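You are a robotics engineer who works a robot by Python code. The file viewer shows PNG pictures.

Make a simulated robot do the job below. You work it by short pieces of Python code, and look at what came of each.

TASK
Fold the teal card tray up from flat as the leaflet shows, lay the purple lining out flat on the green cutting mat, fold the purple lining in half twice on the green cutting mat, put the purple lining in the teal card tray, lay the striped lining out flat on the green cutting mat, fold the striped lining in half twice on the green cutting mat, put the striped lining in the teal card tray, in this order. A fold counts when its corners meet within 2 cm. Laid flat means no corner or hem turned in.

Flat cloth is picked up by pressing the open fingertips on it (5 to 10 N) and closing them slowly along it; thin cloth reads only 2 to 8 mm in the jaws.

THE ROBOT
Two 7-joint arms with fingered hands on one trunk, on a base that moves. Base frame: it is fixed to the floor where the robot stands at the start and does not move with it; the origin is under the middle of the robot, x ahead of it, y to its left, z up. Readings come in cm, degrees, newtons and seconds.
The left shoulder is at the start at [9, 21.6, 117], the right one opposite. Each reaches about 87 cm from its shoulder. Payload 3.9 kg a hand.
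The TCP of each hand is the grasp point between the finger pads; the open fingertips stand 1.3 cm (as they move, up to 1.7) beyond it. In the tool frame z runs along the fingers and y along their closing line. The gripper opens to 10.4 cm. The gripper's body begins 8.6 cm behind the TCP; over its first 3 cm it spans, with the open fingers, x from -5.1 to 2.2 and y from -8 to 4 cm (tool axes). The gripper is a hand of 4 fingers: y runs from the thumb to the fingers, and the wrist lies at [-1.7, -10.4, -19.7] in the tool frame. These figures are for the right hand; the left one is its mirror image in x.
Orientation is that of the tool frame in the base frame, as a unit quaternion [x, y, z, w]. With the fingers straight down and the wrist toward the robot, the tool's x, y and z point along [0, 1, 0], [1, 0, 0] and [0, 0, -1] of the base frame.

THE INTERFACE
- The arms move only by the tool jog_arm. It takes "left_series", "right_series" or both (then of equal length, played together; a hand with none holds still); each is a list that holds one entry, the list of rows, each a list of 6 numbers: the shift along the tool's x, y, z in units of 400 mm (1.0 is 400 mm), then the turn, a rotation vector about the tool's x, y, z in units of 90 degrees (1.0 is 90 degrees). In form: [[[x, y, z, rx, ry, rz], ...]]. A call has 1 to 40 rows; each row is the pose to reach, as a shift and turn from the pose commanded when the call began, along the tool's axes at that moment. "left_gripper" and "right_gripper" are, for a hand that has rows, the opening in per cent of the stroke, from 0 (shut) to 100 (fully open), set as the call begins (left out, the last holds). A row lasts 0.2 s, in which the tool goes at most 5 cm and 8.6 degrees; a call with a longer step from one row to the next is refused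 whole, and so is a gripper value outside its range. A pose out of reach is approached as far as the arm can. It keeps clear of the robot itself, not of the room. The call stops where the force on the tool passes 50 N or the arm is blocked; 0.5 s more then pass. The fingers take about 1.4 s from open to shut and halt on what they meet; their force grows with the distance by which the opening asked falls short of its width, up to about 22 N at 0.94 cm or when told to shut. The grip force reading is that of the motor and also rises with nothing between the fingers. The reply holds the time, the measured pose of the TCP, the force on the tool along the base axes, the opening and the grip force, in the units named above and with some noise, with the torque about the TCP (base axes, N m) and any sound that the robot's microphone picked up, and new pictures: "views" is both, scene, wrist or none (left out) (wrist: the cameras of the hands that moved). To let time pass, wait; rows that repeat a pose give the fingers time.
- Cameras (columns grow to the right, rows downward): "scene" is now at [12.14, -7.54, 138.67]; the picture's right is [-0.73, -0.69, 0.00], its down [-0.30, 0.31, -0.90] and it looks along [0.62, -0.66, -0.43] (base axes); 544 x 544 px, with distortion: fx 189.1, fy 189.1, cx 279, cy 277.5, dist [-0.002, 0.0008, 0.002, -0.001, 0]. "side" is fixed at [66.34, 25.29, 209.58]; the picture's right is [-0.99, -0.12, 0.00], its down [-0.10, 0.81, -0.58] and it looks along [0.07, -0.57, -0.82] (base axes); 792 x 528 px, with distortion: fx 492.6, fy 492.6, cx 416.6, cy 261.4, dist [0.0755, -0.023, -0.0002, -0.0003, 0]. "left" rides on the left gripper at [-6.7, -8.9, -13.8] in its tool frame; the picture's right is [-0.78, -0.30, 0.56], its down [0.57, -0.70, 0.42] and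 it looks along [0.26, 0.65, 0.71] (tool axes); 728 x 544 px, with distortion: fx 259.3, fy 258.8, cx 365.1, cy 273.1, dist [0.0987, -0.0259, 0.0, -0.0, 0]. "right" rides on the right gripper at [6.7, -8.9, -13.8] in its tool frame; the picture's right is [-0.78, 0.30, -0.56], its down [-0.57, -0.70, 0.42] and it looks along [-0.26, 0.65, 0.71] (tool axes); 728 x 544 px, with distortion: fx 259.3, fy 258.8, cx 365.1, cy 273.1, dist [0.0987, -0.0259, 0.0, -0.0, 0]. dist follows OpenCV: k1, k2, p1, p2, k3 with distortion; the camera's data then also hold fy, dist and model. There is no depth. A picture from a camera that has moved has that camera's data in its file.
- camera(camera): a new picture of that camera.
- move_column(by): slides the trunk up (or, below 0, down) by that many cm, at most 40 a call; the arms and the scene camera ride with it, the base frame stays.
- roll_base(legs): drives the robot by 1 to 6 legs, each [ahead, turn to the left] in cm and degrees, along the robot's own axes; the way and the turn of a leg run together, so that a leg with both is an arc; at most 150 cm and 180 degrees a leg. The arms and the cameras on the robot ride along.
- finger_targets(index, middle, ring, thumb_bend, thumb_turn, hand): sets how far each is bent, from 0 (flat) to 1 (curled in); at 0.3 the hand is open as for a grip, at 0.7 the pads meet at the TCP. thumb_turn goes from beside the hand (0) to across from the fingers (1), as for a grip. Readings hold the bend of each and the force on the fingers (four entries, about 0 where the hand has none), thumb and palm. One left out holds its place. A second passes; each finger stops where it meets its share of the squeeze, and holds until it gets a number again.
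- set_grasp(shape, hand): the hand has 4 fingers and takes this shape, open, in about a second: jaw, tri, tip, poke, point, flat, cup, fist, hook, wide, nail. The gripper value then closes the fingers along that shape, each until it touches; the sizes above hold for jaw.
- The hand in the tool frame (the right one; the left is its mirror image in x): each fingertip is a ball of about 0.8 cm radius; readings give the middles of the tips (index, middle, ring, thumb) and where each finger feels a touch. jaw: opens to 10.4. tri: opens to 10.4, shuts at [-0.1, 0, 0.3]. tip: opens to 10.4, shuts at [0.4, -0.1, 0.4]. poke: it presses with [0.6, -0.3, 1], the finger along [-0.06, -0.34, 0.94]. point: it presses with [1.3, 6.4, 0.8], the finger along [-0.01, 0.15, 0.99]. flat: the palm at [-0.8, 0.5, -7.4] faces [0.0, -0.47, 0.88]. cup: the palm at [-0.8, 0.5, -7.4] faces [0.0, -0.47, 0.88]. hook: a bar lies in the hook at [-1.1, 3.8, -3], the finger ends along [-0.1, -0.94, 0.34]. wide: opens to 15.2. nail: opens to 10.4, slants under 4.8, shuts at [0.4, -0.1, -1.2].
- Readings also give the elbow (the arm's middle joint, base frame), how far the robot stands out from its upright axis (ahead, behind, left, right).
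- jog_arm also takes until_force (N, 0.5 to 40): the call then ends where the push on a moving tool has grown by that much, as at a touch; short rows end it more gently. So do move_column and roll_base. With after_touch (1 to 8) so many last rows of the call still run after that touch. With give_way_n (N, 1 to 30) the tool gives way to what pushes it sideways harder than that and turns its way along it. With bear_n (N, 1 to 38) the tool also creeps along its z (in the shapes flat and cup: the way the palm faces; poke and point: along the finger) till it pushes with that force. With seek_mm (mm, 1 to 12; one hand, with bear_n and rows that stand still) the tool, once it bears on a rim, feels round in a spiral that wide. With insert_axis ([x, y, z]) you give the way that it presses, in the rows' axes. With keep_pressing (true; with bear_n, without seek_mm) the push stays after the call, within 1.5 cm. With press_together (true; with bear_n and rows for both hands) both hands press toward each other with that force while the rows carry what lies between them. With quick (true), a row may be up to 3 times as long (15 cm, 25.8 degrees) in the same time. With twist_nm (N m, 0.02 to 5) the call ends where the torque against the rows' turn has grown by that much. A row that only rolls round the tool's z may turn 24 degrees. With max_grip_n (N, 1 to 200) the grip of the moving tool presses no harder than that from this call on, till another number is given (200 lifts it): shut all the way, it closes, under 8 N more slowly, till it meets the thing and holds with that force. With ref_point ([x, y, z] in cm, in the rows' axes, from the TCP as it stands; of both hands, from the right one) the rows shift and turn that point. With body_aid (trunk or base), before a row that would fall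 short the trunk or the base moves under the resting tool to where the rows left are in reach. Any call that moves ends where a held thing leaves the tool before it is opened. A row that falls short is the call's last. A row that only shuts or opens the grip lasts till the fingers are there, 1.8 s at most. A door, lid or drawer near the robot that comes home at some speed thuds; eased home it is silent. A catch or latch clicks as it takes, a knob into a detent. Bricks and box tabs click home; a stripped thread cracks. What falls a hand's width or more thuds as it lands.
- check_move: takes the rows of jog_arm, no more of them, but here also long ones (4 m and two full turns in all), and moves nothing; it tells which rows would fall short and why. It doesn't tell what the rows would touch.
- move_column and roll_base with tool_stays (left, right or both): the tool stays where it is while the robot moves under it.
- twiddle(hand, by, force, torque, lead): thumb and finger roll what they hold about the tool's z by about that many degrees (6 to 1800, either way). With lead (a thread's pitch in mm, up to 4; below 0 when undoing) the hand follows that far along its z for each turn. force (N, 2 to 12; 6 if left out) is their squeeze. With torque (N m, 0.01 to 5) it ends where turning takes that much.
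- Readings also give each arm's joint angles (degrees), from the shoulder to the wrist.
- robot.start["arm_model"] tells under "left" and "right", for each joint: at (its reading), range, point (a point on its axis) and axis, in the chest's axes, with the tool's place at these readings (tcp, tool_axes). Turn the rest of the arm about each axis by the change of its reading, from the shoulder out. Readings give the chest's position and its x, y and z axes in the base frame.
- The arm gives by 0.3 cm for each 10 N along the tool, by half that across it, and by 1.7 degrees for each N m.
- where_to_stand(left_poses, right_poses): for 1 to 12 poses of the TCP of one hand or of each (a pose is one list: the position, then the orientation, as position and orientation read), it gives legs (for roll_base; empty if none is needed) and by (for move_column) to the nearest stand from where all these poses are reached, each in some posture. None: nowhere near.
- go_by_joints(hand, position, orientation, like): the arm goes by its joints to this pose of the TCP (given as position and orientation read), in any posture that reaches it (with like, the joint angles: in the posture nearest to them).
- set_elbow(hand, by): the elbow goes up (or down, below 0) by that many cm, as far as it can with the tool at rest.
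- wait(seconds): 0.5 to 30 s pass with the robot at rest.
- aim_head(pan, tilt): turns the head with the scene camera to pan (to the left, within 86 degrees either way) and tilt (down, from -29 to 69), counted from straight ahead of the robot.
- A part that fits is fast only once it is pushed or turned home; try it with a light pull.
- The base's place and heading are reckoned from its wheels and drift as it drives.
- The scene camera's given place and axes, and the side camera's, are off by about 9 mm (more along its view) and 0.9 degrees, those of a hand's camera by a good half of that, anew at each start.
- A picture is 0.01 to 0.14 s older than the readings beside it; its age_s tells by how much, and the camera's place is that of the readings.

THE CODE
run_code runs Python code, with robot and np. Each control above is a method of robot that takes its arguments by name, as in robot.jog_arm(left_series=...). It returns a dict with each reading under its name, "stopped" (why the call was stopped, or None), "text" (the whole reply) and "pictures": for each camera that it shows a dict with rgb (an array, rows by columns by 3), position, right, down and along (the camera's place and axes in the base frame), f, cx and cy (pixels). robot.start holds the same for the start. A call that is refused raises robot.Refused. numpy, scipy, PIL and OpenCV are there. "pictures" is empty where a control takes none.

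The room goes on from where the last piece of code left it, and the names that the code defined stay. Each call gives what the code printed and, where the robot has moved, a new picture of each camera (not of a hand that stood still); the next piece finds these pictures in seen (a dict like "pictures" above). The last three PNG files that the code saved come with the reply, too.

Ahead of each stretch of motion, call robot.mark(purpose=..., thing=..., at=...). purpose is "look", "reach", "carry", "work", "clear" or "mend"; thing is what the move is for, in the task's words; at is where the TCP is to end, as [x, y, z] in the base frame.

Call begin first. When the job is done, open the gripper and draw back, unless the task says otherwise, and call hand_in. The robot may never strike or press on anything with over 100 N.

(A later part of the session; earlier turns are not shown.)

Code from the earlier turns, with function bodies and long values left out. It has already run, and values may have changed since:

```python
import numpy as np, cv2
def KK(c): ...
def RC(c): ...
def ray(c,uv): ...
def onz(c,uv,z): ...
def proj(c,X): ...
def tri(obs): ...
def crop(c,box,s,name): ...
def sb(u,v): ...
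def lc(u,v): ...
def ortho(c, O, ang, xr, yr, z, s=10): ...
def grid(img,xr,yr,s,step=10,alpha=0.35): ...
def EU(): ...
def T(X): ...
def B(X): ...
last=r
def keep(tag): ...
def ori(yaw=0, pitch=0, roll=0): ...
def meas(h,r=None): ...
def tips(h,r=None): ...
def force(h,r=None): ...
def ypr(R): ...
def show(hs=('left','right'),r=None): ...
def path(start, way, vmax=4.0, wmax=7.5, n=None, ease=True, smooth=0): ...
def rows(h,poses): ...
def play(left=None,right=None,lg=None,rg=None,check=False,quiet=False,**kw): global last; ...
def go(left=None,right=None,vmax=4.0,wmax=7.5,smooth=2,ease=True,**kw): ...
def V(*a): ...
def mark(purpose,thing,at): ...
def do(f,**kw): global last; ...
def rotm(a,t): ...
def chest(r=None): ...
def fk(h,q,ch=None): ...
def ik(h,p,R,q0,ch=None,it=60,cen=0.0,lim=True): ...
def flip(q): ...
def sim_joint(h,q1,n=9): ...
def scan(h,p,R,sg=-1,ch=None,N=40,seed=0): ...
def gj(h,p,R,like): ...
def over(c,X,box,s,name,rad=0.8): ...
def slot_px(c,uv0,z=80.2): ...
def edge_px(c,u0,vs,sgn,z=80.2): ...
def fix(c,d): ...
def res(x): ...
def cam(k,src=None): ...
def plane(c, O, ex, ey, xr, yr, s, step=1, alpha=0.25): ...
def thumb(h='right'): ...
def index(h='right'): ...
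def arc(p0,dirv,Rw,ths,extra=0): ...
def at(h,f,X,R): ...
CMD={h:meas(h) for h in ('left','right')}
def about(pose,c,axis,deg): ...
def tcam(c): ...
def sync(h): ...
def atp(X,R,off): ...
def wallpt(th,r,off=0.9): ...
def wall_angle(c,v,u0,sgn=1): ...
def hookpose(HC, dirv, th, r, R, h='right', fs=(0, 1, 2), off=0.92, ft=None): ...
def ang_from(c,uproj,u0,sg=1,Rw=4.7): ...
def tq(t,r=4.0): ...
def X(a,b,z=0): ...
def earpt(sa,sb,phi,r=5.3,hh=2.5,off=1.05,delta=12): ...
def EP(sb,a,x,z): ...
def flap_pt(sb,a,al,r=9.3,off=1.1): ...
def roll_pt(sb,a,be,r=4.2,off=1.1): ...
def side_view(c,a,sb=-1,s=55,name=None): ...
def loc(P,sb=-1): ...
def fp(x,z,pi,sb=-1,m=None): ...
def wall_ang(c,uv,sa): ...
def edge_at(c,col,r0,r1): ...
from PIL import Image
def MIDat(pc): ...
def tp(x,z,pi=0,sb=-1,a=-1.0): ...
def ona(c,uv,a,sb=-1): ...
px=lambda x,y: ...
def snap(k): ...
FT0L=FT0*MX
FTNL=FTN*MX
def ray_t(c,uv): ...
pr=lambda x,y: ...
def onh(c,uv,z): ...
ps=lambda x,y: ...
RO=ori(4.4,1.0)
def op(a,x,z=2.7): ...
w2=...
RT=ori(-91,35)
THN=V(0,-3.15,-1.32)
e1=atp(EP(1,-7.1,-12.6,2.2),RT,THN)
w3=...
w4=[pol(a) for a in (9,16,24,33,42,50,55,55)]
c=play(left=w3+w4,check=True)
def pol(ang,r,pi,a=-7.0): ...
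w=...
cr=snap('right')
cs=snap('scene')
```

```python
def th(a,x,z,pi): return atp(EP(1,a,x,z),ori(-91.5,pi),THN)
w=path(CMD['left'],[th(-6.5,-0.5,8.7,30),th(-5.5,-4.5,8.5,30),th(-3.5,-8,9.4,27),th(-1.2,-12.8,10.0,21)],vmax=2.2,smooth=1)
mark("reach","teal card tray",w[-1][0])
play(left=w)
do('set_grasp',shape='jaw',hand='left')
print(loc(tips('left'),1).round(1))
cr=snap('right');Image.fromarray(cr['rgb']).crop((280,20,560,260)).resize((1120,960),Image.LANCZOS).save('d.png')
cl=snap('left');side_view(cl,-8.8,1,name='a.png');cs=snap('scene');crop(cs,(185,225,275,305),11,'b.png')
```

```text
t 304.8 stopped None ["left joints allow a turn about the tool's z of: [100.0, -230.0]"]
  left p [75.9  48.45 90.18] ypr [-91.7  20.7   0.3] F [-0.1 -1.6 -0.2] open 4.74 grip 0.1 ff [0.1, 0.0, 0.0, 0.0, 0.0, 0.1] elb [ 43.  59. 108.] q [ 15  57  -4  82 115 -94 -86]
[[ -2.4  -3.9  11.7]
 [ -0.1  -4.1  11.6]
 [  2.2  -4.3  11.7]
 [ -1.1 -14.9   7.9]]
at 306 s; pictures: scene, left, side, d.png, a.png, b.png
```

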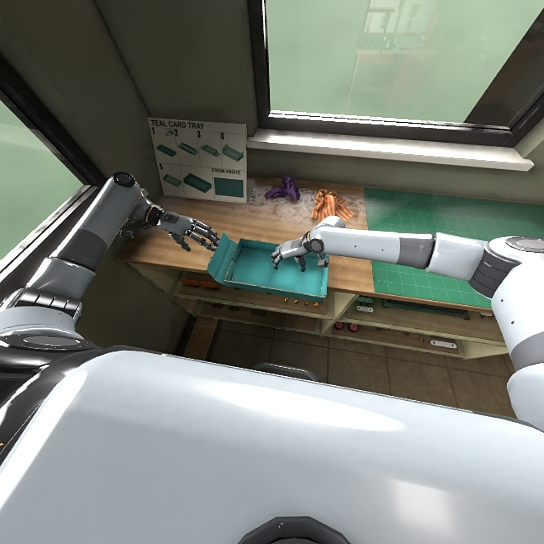

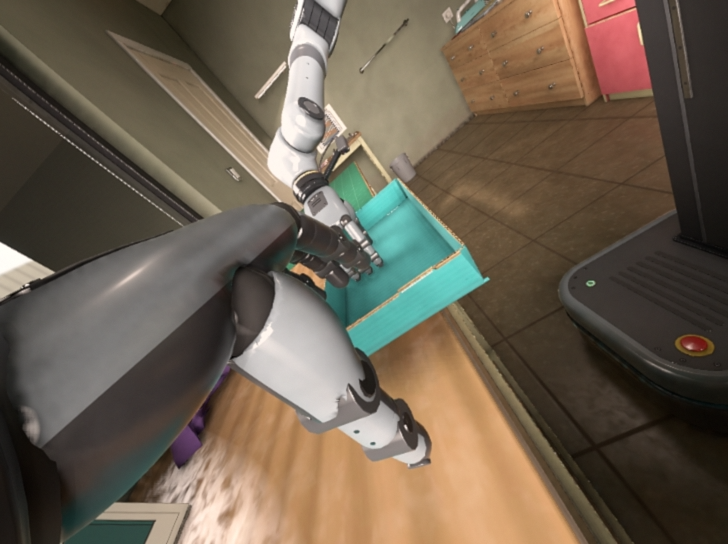

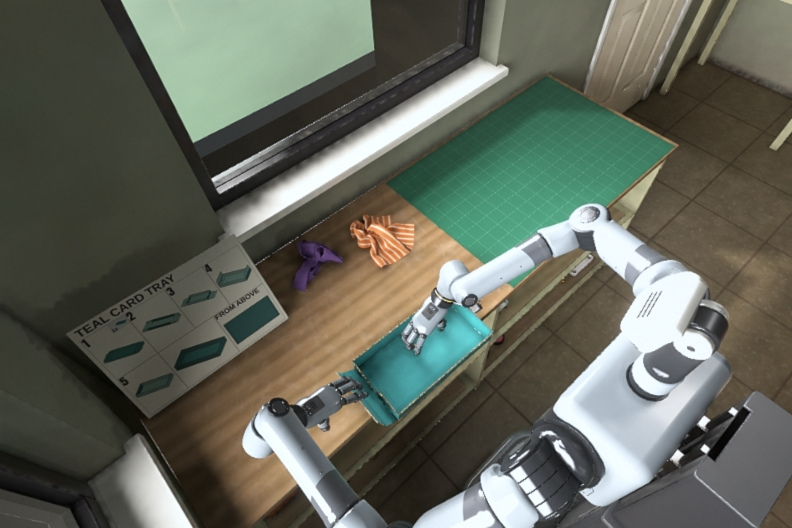

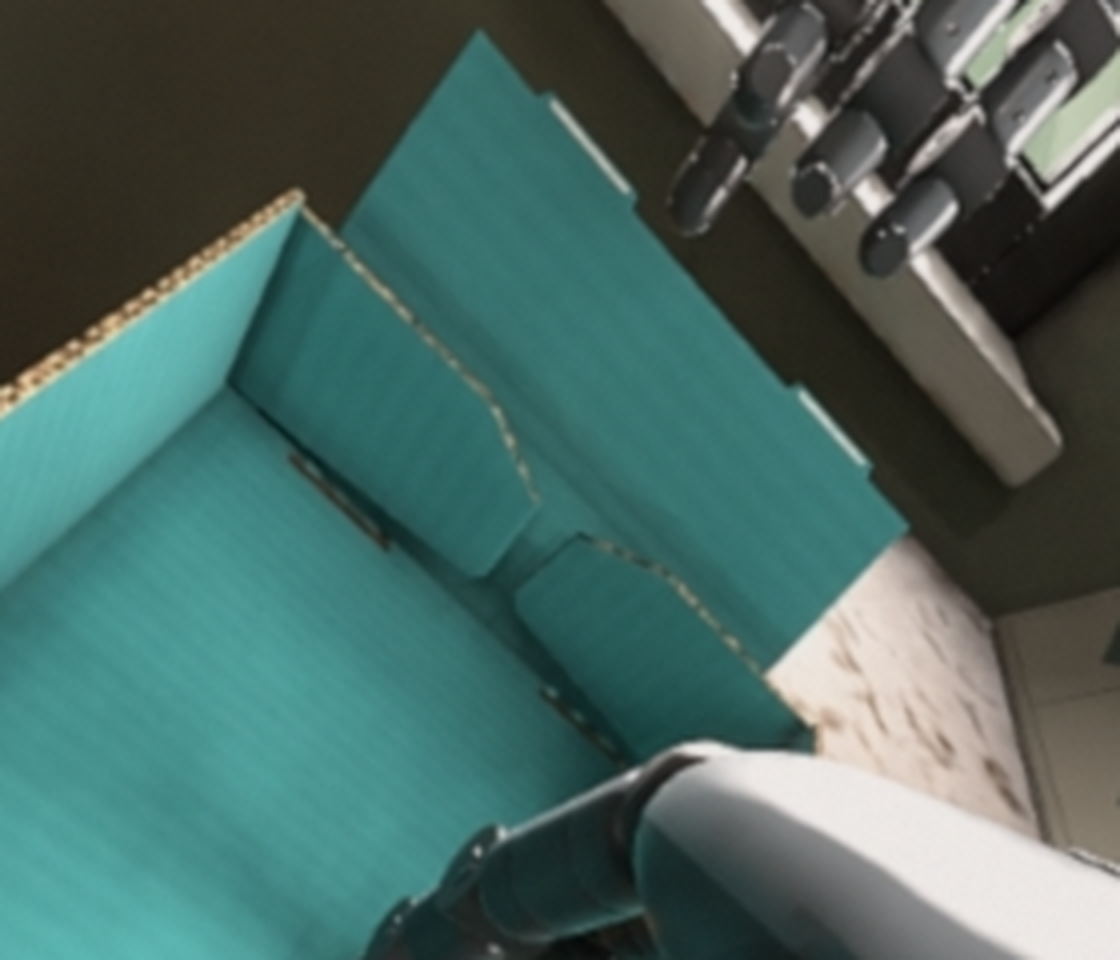

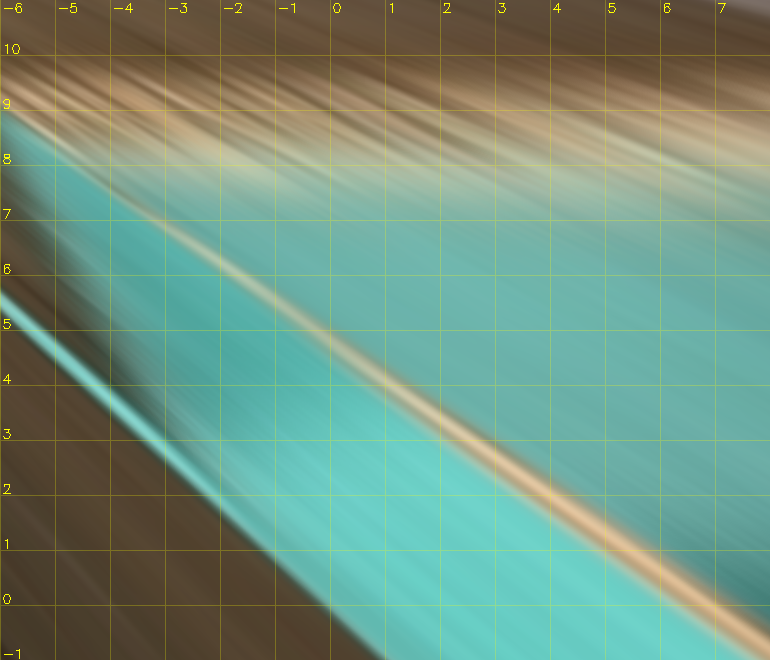

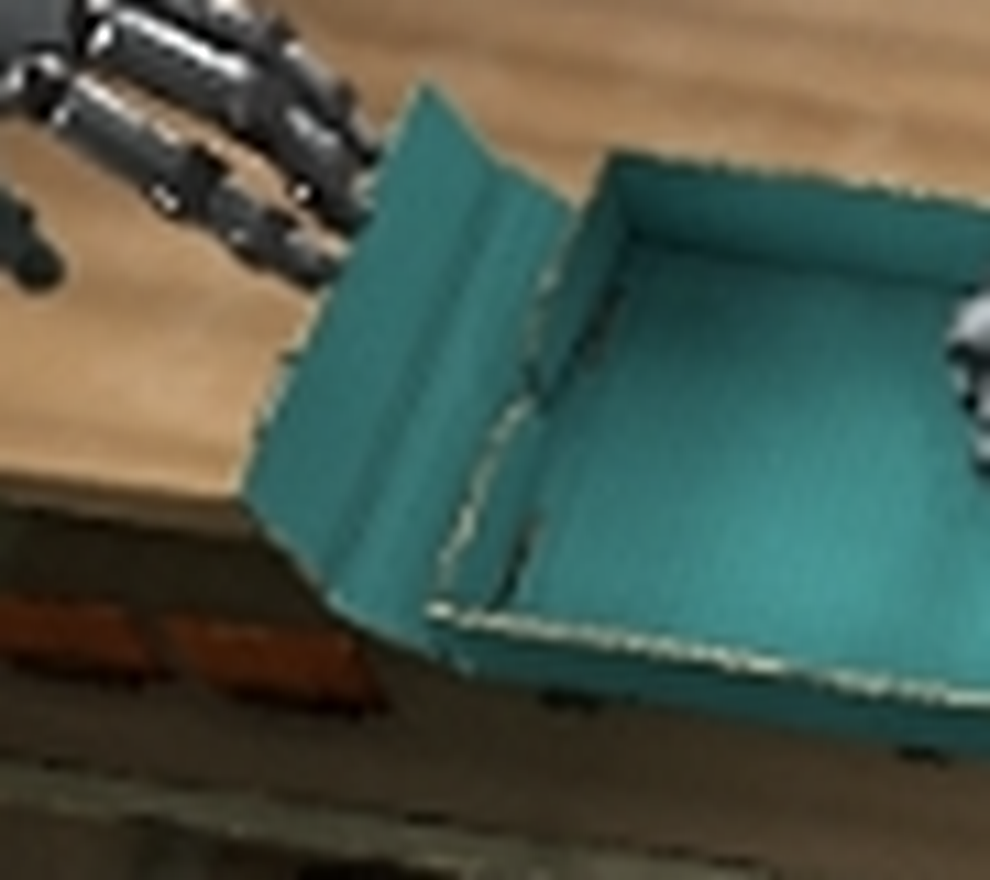

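```python
pr=lambda x,y:(280+x/4-.4,20+y/4-.4)
P1=loc(T(tri([(cr,pr(479,30)),(cs,ps(240,490))])[0]),1);P2=loc(T(tri([(cr,pr(909,526)),(cs,ps(428,82))])[0]),1);print(P1,P2)
ML=V(1.1,2.7,0.42)
def fl(x,z,pi,m=ML): return fp(x,z,pi,1,m)
xt=min(P1[0,1],P2[0,1]);zt=(P1[0,2]+P2[0,2])/2
w=path(CMD['left'],[fl(xt-2.2,zt+1.5,20),fl(xt-2.0,zt-1.7,20)],vmax=1.4,smooth=1)
pts=[(xt-0.9,zt-1.6),(-4.3,7.6),(-2.9,8.1),(-1.3,8.4),(0.3,8.5),(1.7,8.3),(2.8,7.8),(3.5,7.15),(3.9,6.5)]
w2=[fl(x,z,20) for x,z in pts]+[fl(4.0,5.95,17)]*2
print(pts)
c=play(left=w+w2,check=True)
if 'every row' in c['text'] and -6.5<xt<-4 and 8<zt<10:
    mark("work","teal card tray",w2[-1][0])
    play(left=w+w2,lg=38)
    print(loc(tips('left'),1).round(2),last.get('left_touch'))
    cr=snap('right');Image.fromarray(cr['rgb']).crop((280,20,560,260)).resize((1120,960),Image.LANCZOS).save('d.png')
    cs=snap('scene');crop(cs,(185,225,275,305),11,'b.png')
```

```text
[[-8.48 -4.72  8.22]] [[ 8.26 -4.71  8.22]]
[(np.float64(-5.617504191192468), np.float64(6.61900785225334)), (-4.3, 7.6), (-2.9, 8.1), (-1.3, 8.4), (0.3, 8.5), (1.7, 8.3), (2.8, 7.8), (3.5, 7.15), (3.9, 6.5)]
every row is in reach
left fingertips at the last pose, as now bent (base frame): [[77.5, -23.2, 87.2], [79.2, -24.7, 87.1], [81.2, -26.1, 87.4], [86.0, -15.4, 84.0]]
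t 309.3 stopped None ["left joints allow a turn about the tool's z of: [120.0, -170.0]"]
  left p [75.61 37.8  85.84] ypr [-91.8  17.    0.3] F [0.2 3.  0.4] open 4.15 grip 0.0 ff [0.1, 0.0, 0.0, 0.0, 2.1, 0.1] elb [ 43.  57. 105.] q [ 13  52 -13  96 105 -81 -77]
[[-2.07  3.9   6.04]
 [-0.08  3.91  6.07]
 [ 2.06  3.82  6.39]
 [-1.07 -1.55  4.43]] [None, None, None, [0.06, -2.29, 0.33]]
at 309 s; pictures: scene, left, side, d.png, b.png
```

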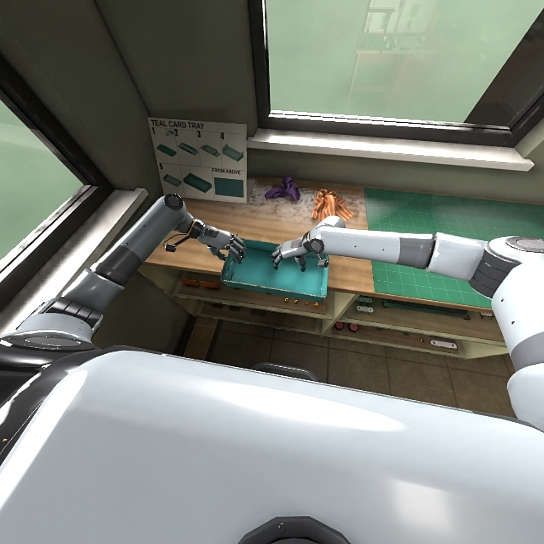

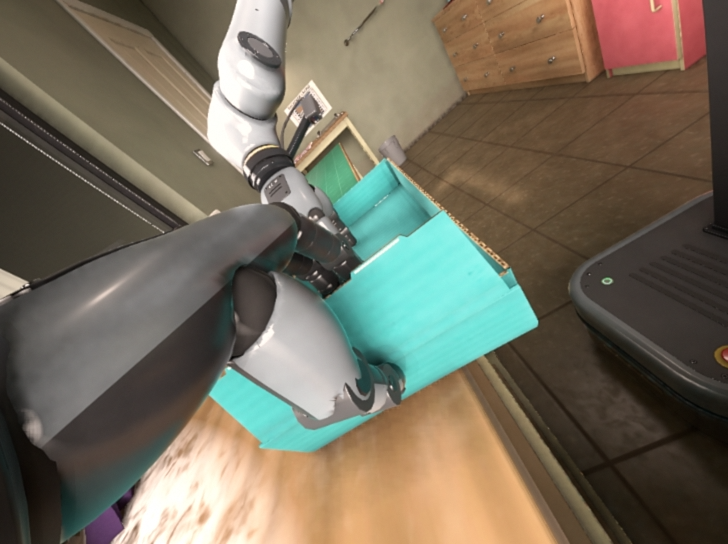

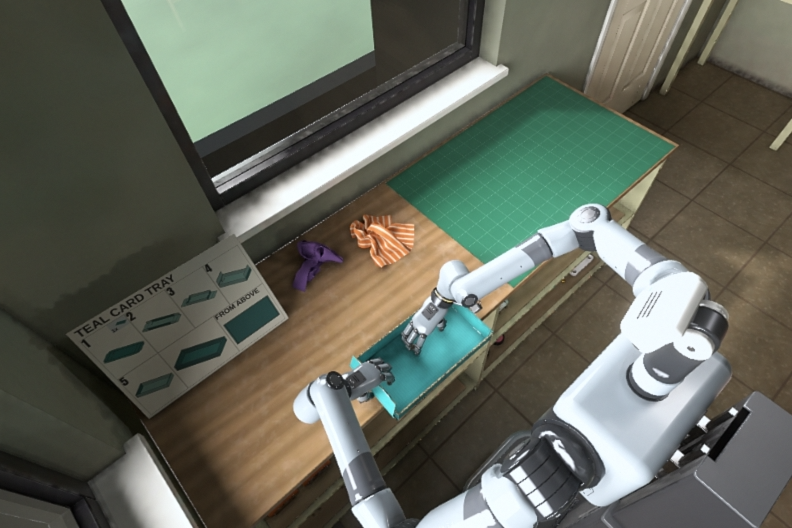

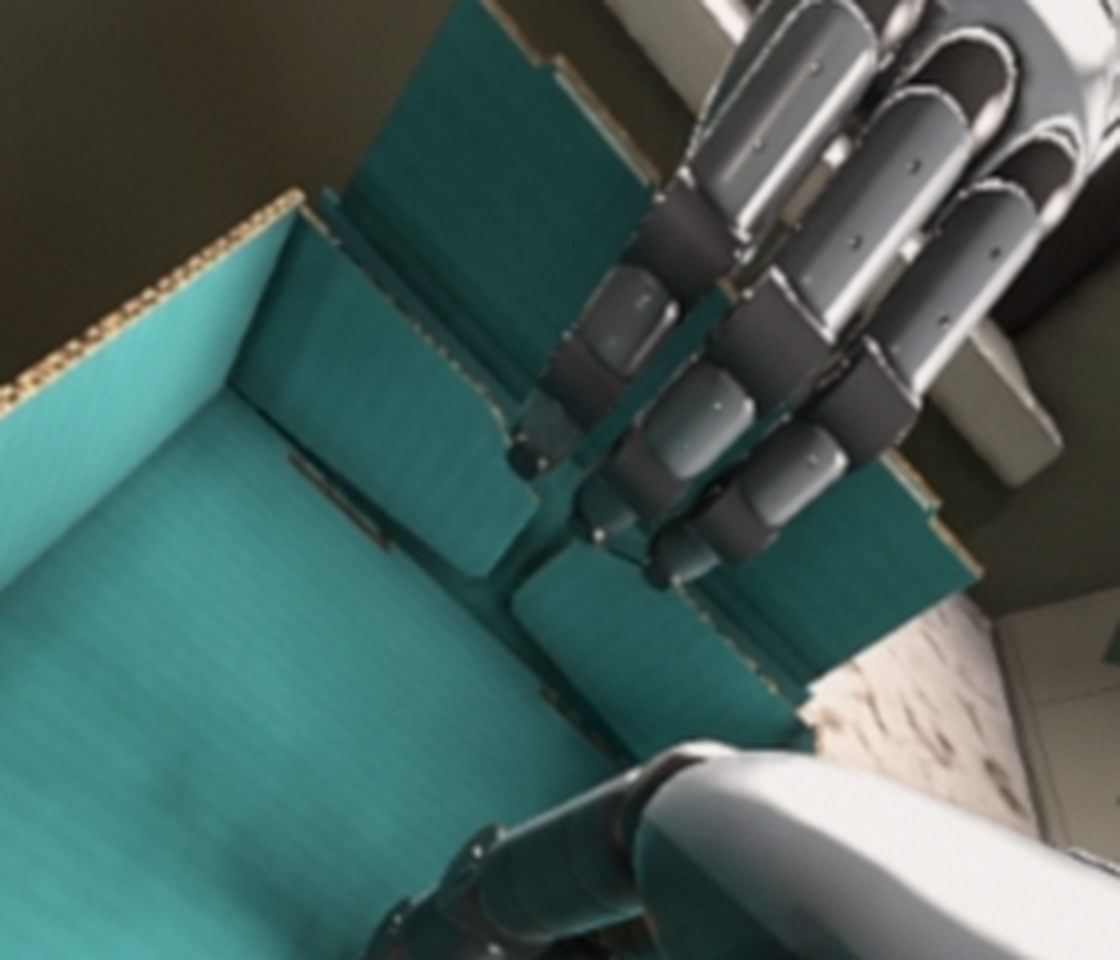

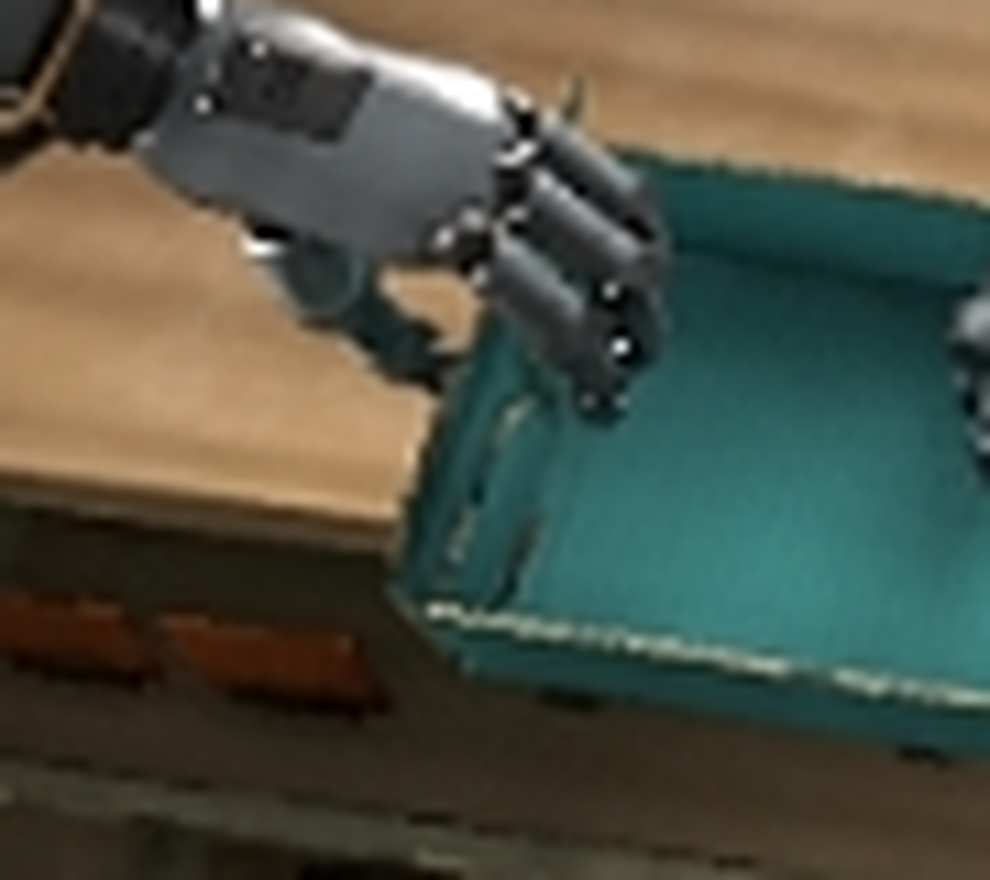

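```python
w=path(CMD['left'],[fl(3.2,8.5,20),fl(1.2,11.3,24),fl(-3,11.3,28),fl(-6.3,10.2,32)],vmax=2.2,smooth=1)
mark("mend","teal card tray",w[-1][0])
play(left=w)
cr=snap('right');Image.fromarray(cr['rgb']).crop((280,20,560,260)).resize((1120,960),Image.LANCZOS).save('d.png')
cs=snap('scene');crop(cs,(185,225,275,305),11,'b.png')
print(last['left_fingertips'])
```

```text
t 311.4 stopped None ["left joints allow a turn about the tool's z of: [90.0, -90.0]"]
  left p [75.92 47.94 89.3 ] ypr [-91.6  32.1   0.3] F [-0.2  0.4  0. ] open 3.96 grip 0.1 ff [0.0, 0.1, 0.1, 0.0, 0.1, 0.1] elb [ 45.  58. 107.] q [ 17  52  -3  71 120 -99 -91]
[[-0.9, 2.72, 0.41], [1.09, 2.73, 0.39], [3.23, 2.73, 0.07], [-0.02, -2.78, 0.32]]
at 311 s; pictures: scene, left, side, d.png, b.png
```

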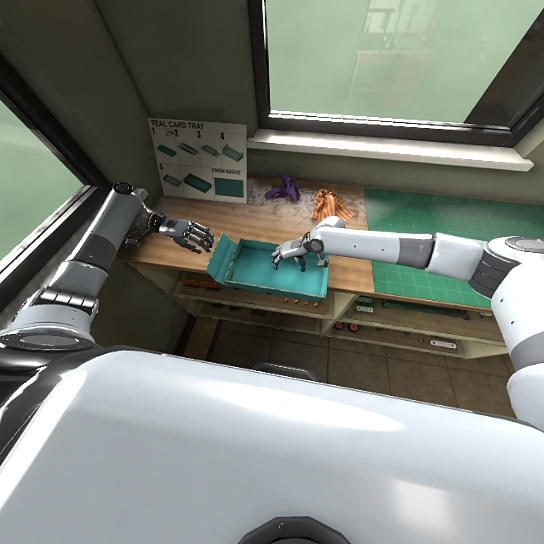

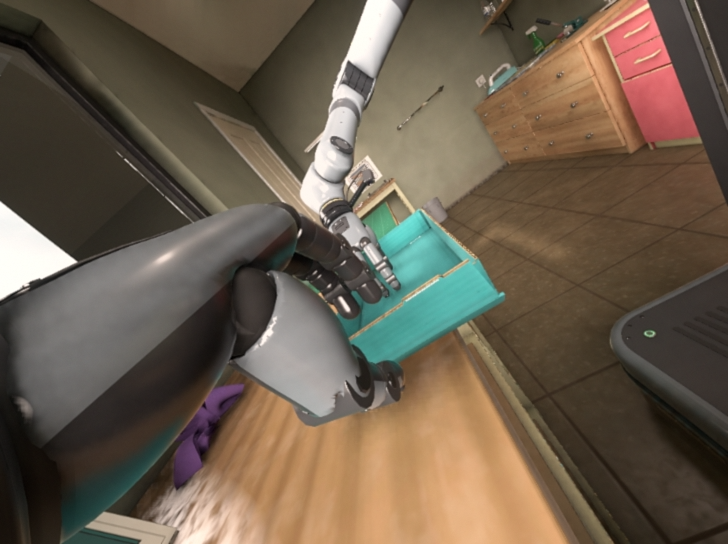

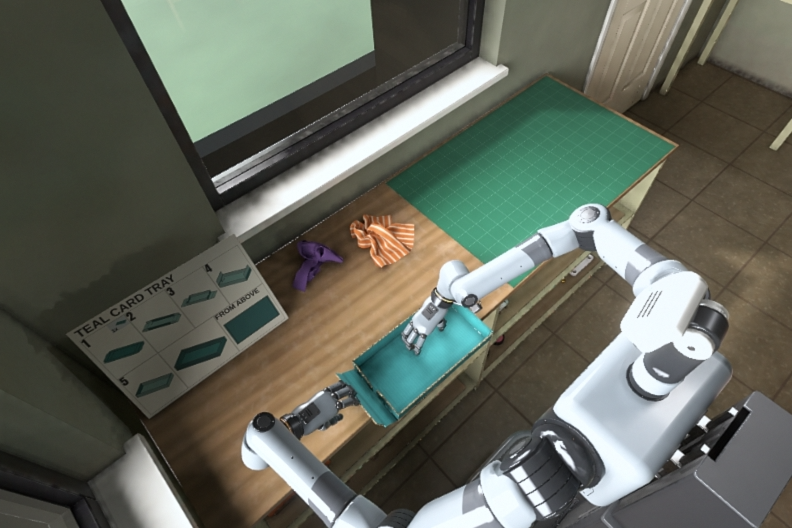

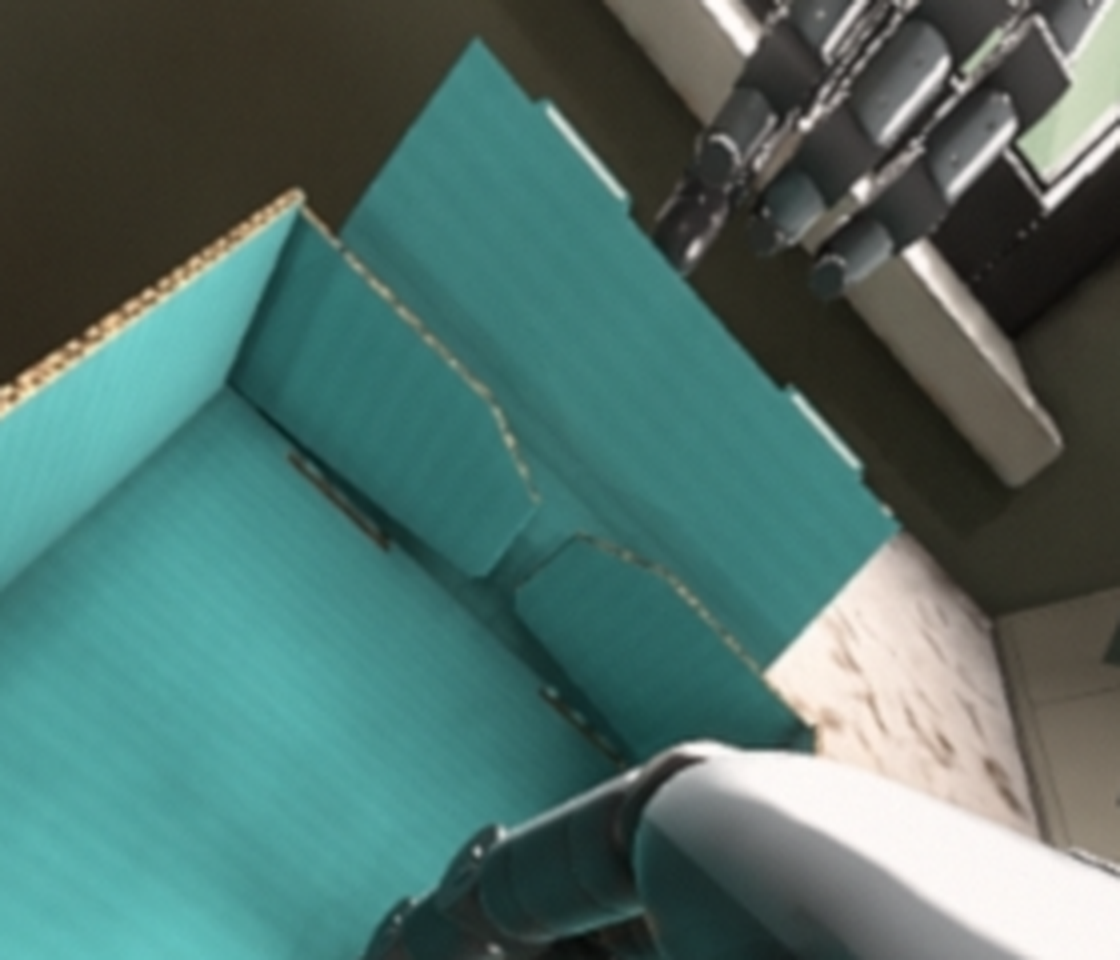

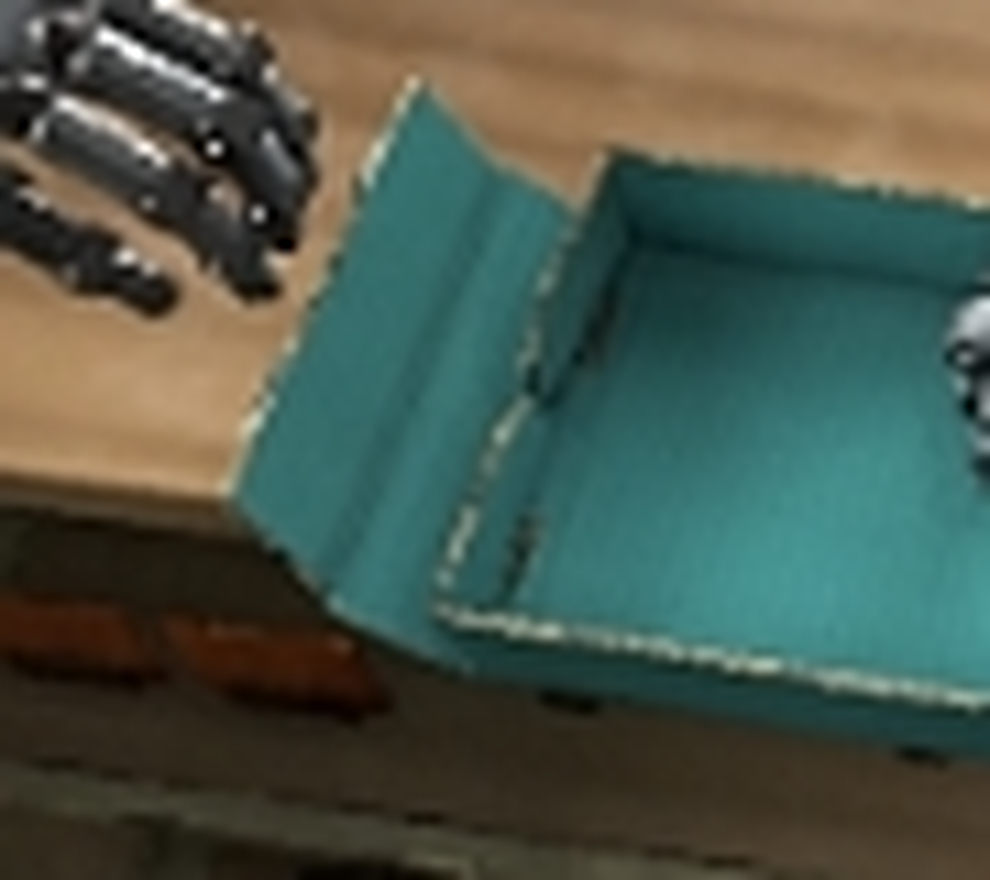

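```python
cl=cam('left');crop(cl,(400,190,530,330),7,'a.png')
```

```text
at 311 s; pictures: a.png
```

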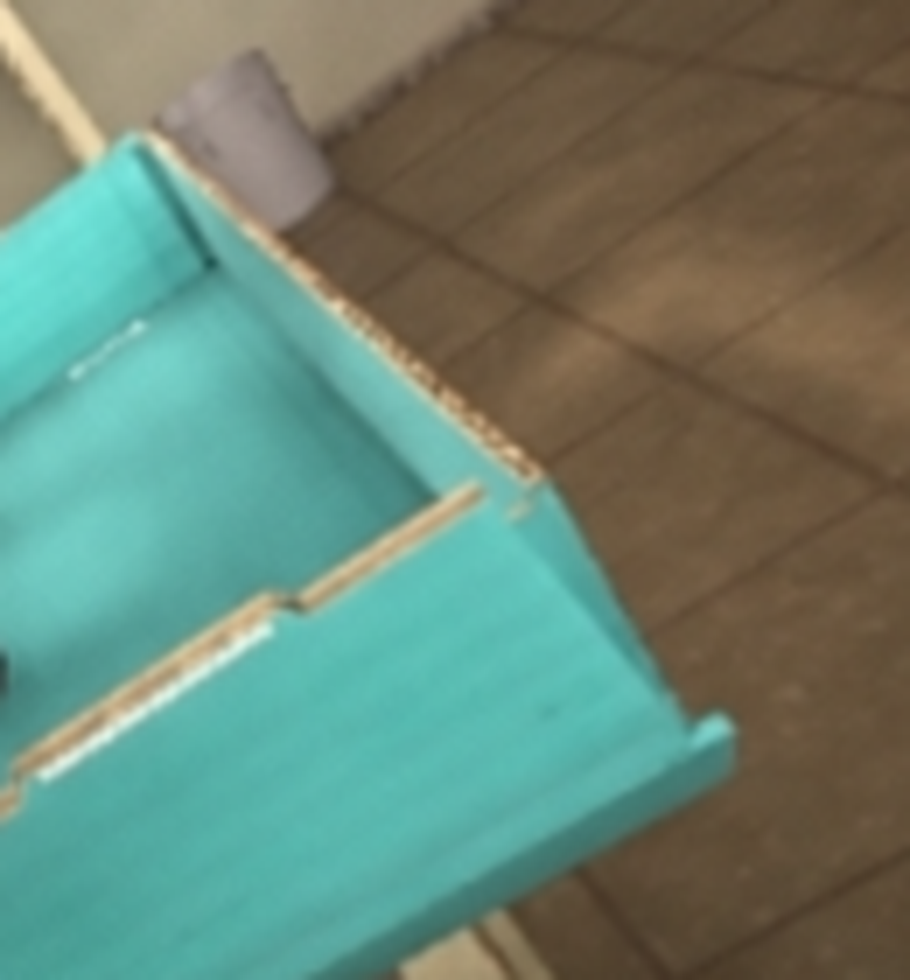

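```python
pl_=lambda x,y:(400+x/7-.43,190+y/7-.43)
for o in ([(cr,pr(477,38)),(cs,ps(232,490))],[(cr,pr(477,38)),(cl,pl_(480,488))],[(cs,ps(232,490)),(cl,pl_(480,488))]):
    q,e=tri(o);print(loc(T(q),1).round(2),e)
q,e=tri([(cs,ps(330,598)),(cl,pl_(728,722))]);print('crease',loc(T(q),1).round(2),e)
q,e=tri([(cs,ps(440,606)),(cl,pl_(540,478))]);print('wall top',loc(T(q),1).round(2),e)
q,e=tri([(cr,pr(298,192)),(cl,pl_(540,478))]);print('wall top',loc(T(q),1).round(2),e)
print(loc(tips('left'),1).round(2))
```

```text
[[-8.43 -5.07  8.04]] [0.1, 0.1]
[[-8.47 -5.33  7.92]] [0.07, 0.07]
[[-8.34 -5.22  7.89]] [0.09, 0.09]
crease [[-9.03 -3.38  3.05]] [0.13, 0.13]
wall top [[-9.39  0.85  4.63]] [0.09, 0.09]
wall top [[-9.51  0.64  4.71]] [0.05, 0.05]
[[ -2.02  -6.45  10.19]
 [ -0.03  -6.45  10.22]
 [  2.11  -6.62  10.5 ]
 [ -1.14 -11.16   7.35]]
at 311 s; pictures: none, as the robot has not moved
```

```python
ML=np.array(last['left_fingertips'][1])
def fl(x,z,pi,m=None): return fp(x,z,pi,1,ML if m is None else m)
pts=[(-6.7,9.3,32),(-6.9,7.8,32),(-6.7,6.5,32),(-5.5,6.3,32),(-4.1,7.1,32),(-2.4,7.75,32),(-0.6,8.05,32),(1.0,8.05,32),(2.25,7.75,31),(3.2,7.2,29),(3.8,6.4,24),(4.1,5.8,19),(4.1,5.8,19)]
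w=[fl(*q) for q in pts]
c=play(left=w,check=True)
if 'every row' in c['text']:
    mark("work","teal card tray",w[-1][0])
    play(left=w)
    print(loc(tips('left'),1).round(2),last.get('left_touch'))
    cr=snap('right');Image.fromarray(cr['rgb']).crop((280,20,560,260)).resize((1120,960),Image.LANCZOS).save('d.png')
    cs=snap('scene');crop(cs,(185,225,275,305),11,'b.png')
```

```text
every row is in reach
left fingertips at the last pose, as now bent (base frame): [[79.7, -21.2, 86.0], [81.2, -22.5, 86.0], [82.7, -23.9, 86.3], [83.8, -17.9, 84.3]]
t 314.5 stopped None ["left joints allow a turn about the tool's z of: [120.0, -170.0]"]
  left p [75.68 37.78 85.68] ypr [-91.8  18.9   0.6] F [0.5 0.7 3.5] open 3.96 grip 0.0 ff [0.0, 3.4, 0.0, 0.0, 0.0, 0.0] elb [ 43.  57. 105.] q [ 12  50 -12  94 106 -81 -79]
[[-2.01  4.02  6.06]
 [ 0.03  3.78  6.04]
 [ 2.13  3.81  6.33]
 [-1.09 -1.33  4.28]] [None, [0.76, 2.43, 1.18], None, None]
at 314 s; pictures: scene, left, side, d.png, b.png
```

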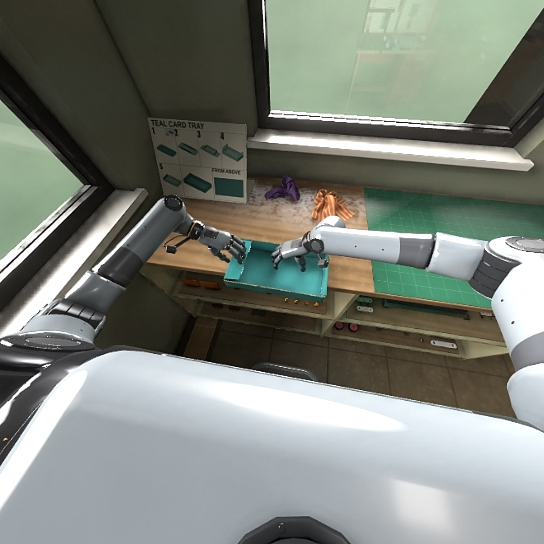

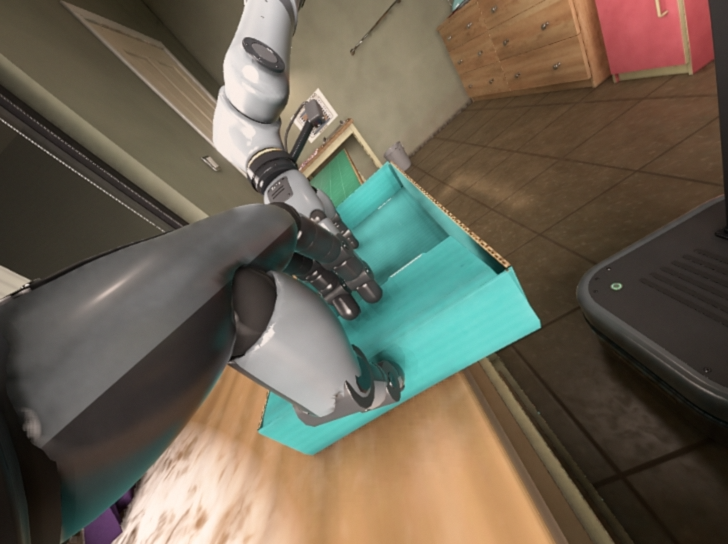

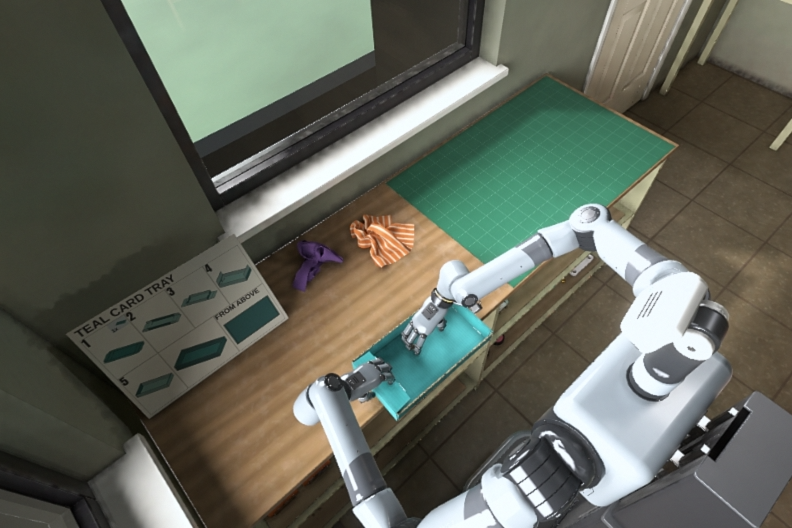

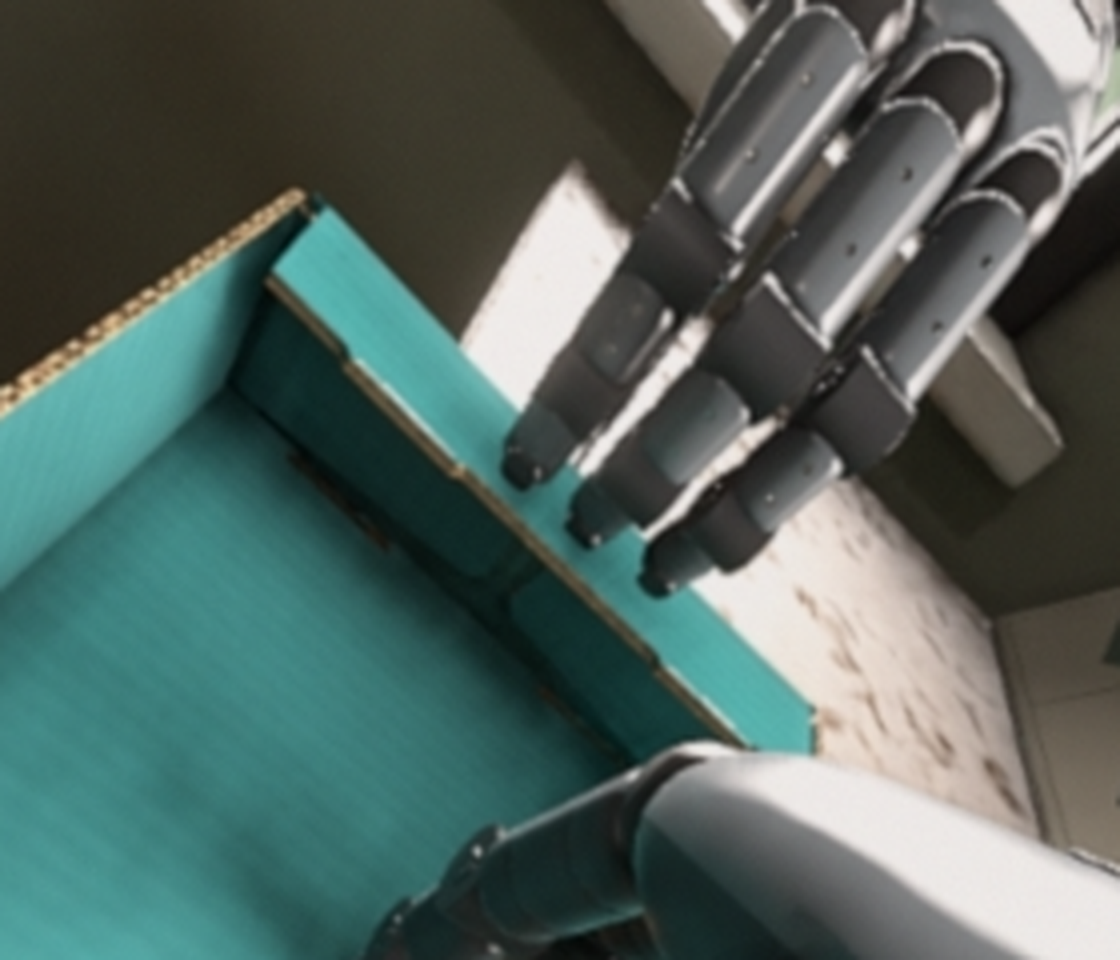

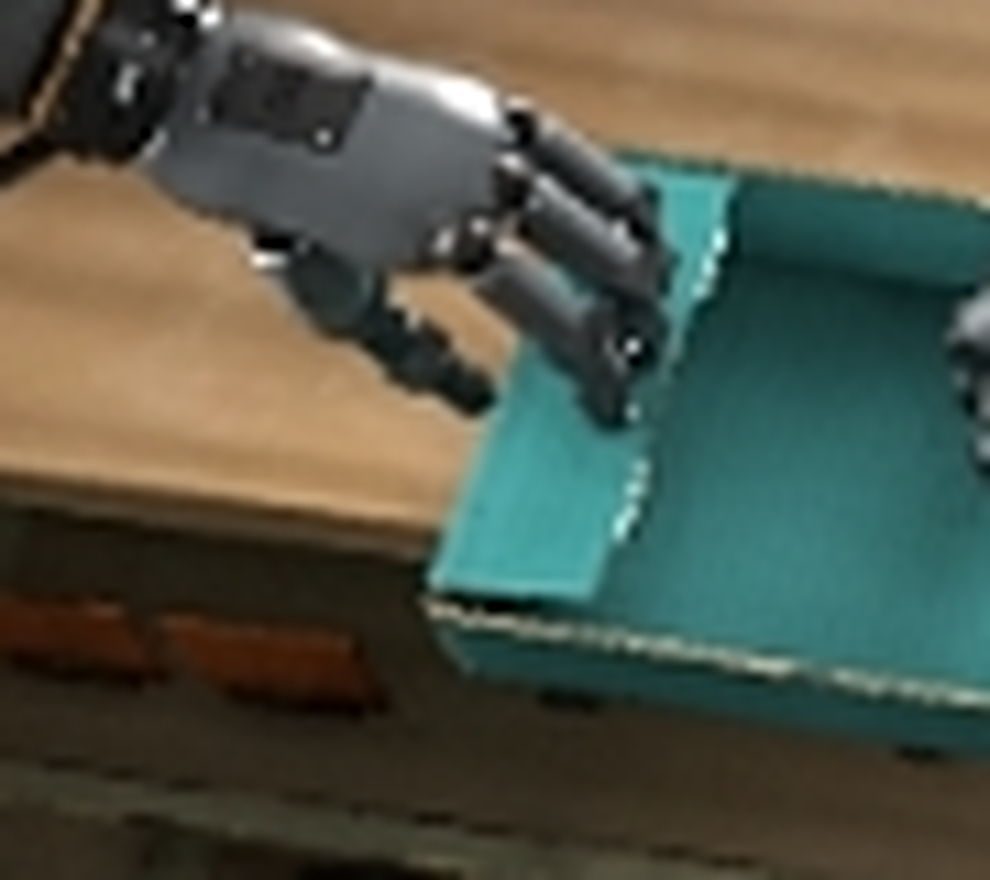

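```python
def ML_(pc): return V(1.1,(0.1037*pc+1.65)/2-0.15,0.42)
mark("work","teal card tray",fl(3.05,1.2,-8,ML_(28))[0])
play(left=[fl(4.2,5.3,14),fl(4.25,4.75,10),fl(4.15,4.2,7)])
print(loc(tips('left'),1).round(2),last.get('left_touch'))
m=ML_(28)
play(left=[fl(3.65,3.5,4,m),fl(3.5,2.9,1,m),fl(3.3,2.3,-2,m),fl(3.15,1.7,-5,m),fl(3.05,1.2,-8,m),fl(3.05,1.2,-8,m)],lg=28)
print(loc(tips('left'),1).round(2),last.get('left_touch'),loc(meas('left')[0],1))
cr=snap('right');Image.fromarray(cr['rgb']).crop((280,20,560,260)).resize((1120,960),Image.LANCZOS).save('d.png')
```

```text
t 315.6 stopped None ["left joints allow a turn about the tool's z of: [130.0, -180.0]"]
  left p [75.8  37.57 84.69] ypr [-91.6   7.2   0.5] F [1.4 0.  3.9] open 3.98 grip 0.0 ff [0.0, 3.8, 0.0, 0.0, 0.1, 0.0] elb [ 43.  58. 106.] q [ 14  53 -18 101  96 -78 -71]
[[-1.88  4.28  4.48]
 [ 0.11  4.3   4.47]
 [ 2.26  4.12  4.79]
 [-0.98 -1.32  3.83]] [None, [0.74, 2.69, 1.3], None, None]
t 317.3 stopped None ["left joints allow a turn about the tool's z of: [150.0, -190.0]"]
  left p [75.59 37.82 82.3 ] ypr [-91.8  -7.9   0.7] F [ 0.1 -1.5  4.3] open 2.62 grip 2.5 ff [3.4, 0.4, 0.4, 0.0, 1.3, 0.0] elb [ 45.  58. 106.] q [ 17  54 -28 105  81 -76 -61]
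[[-2.11  3.09  1.47]
 [-0.08  3.31  1.46]
 [ 1.98  3.08  1.86]
 [-1.19 -0.72  2.17]] [[-0.93, 1.49, 0.6], [1.1, 1.52, 0.73], None, [-0.01, -1.04, 0.1]] [[-1.18  1.16  2.1 ]]
at 317 s; pictures: scene, left, side, d.png
```

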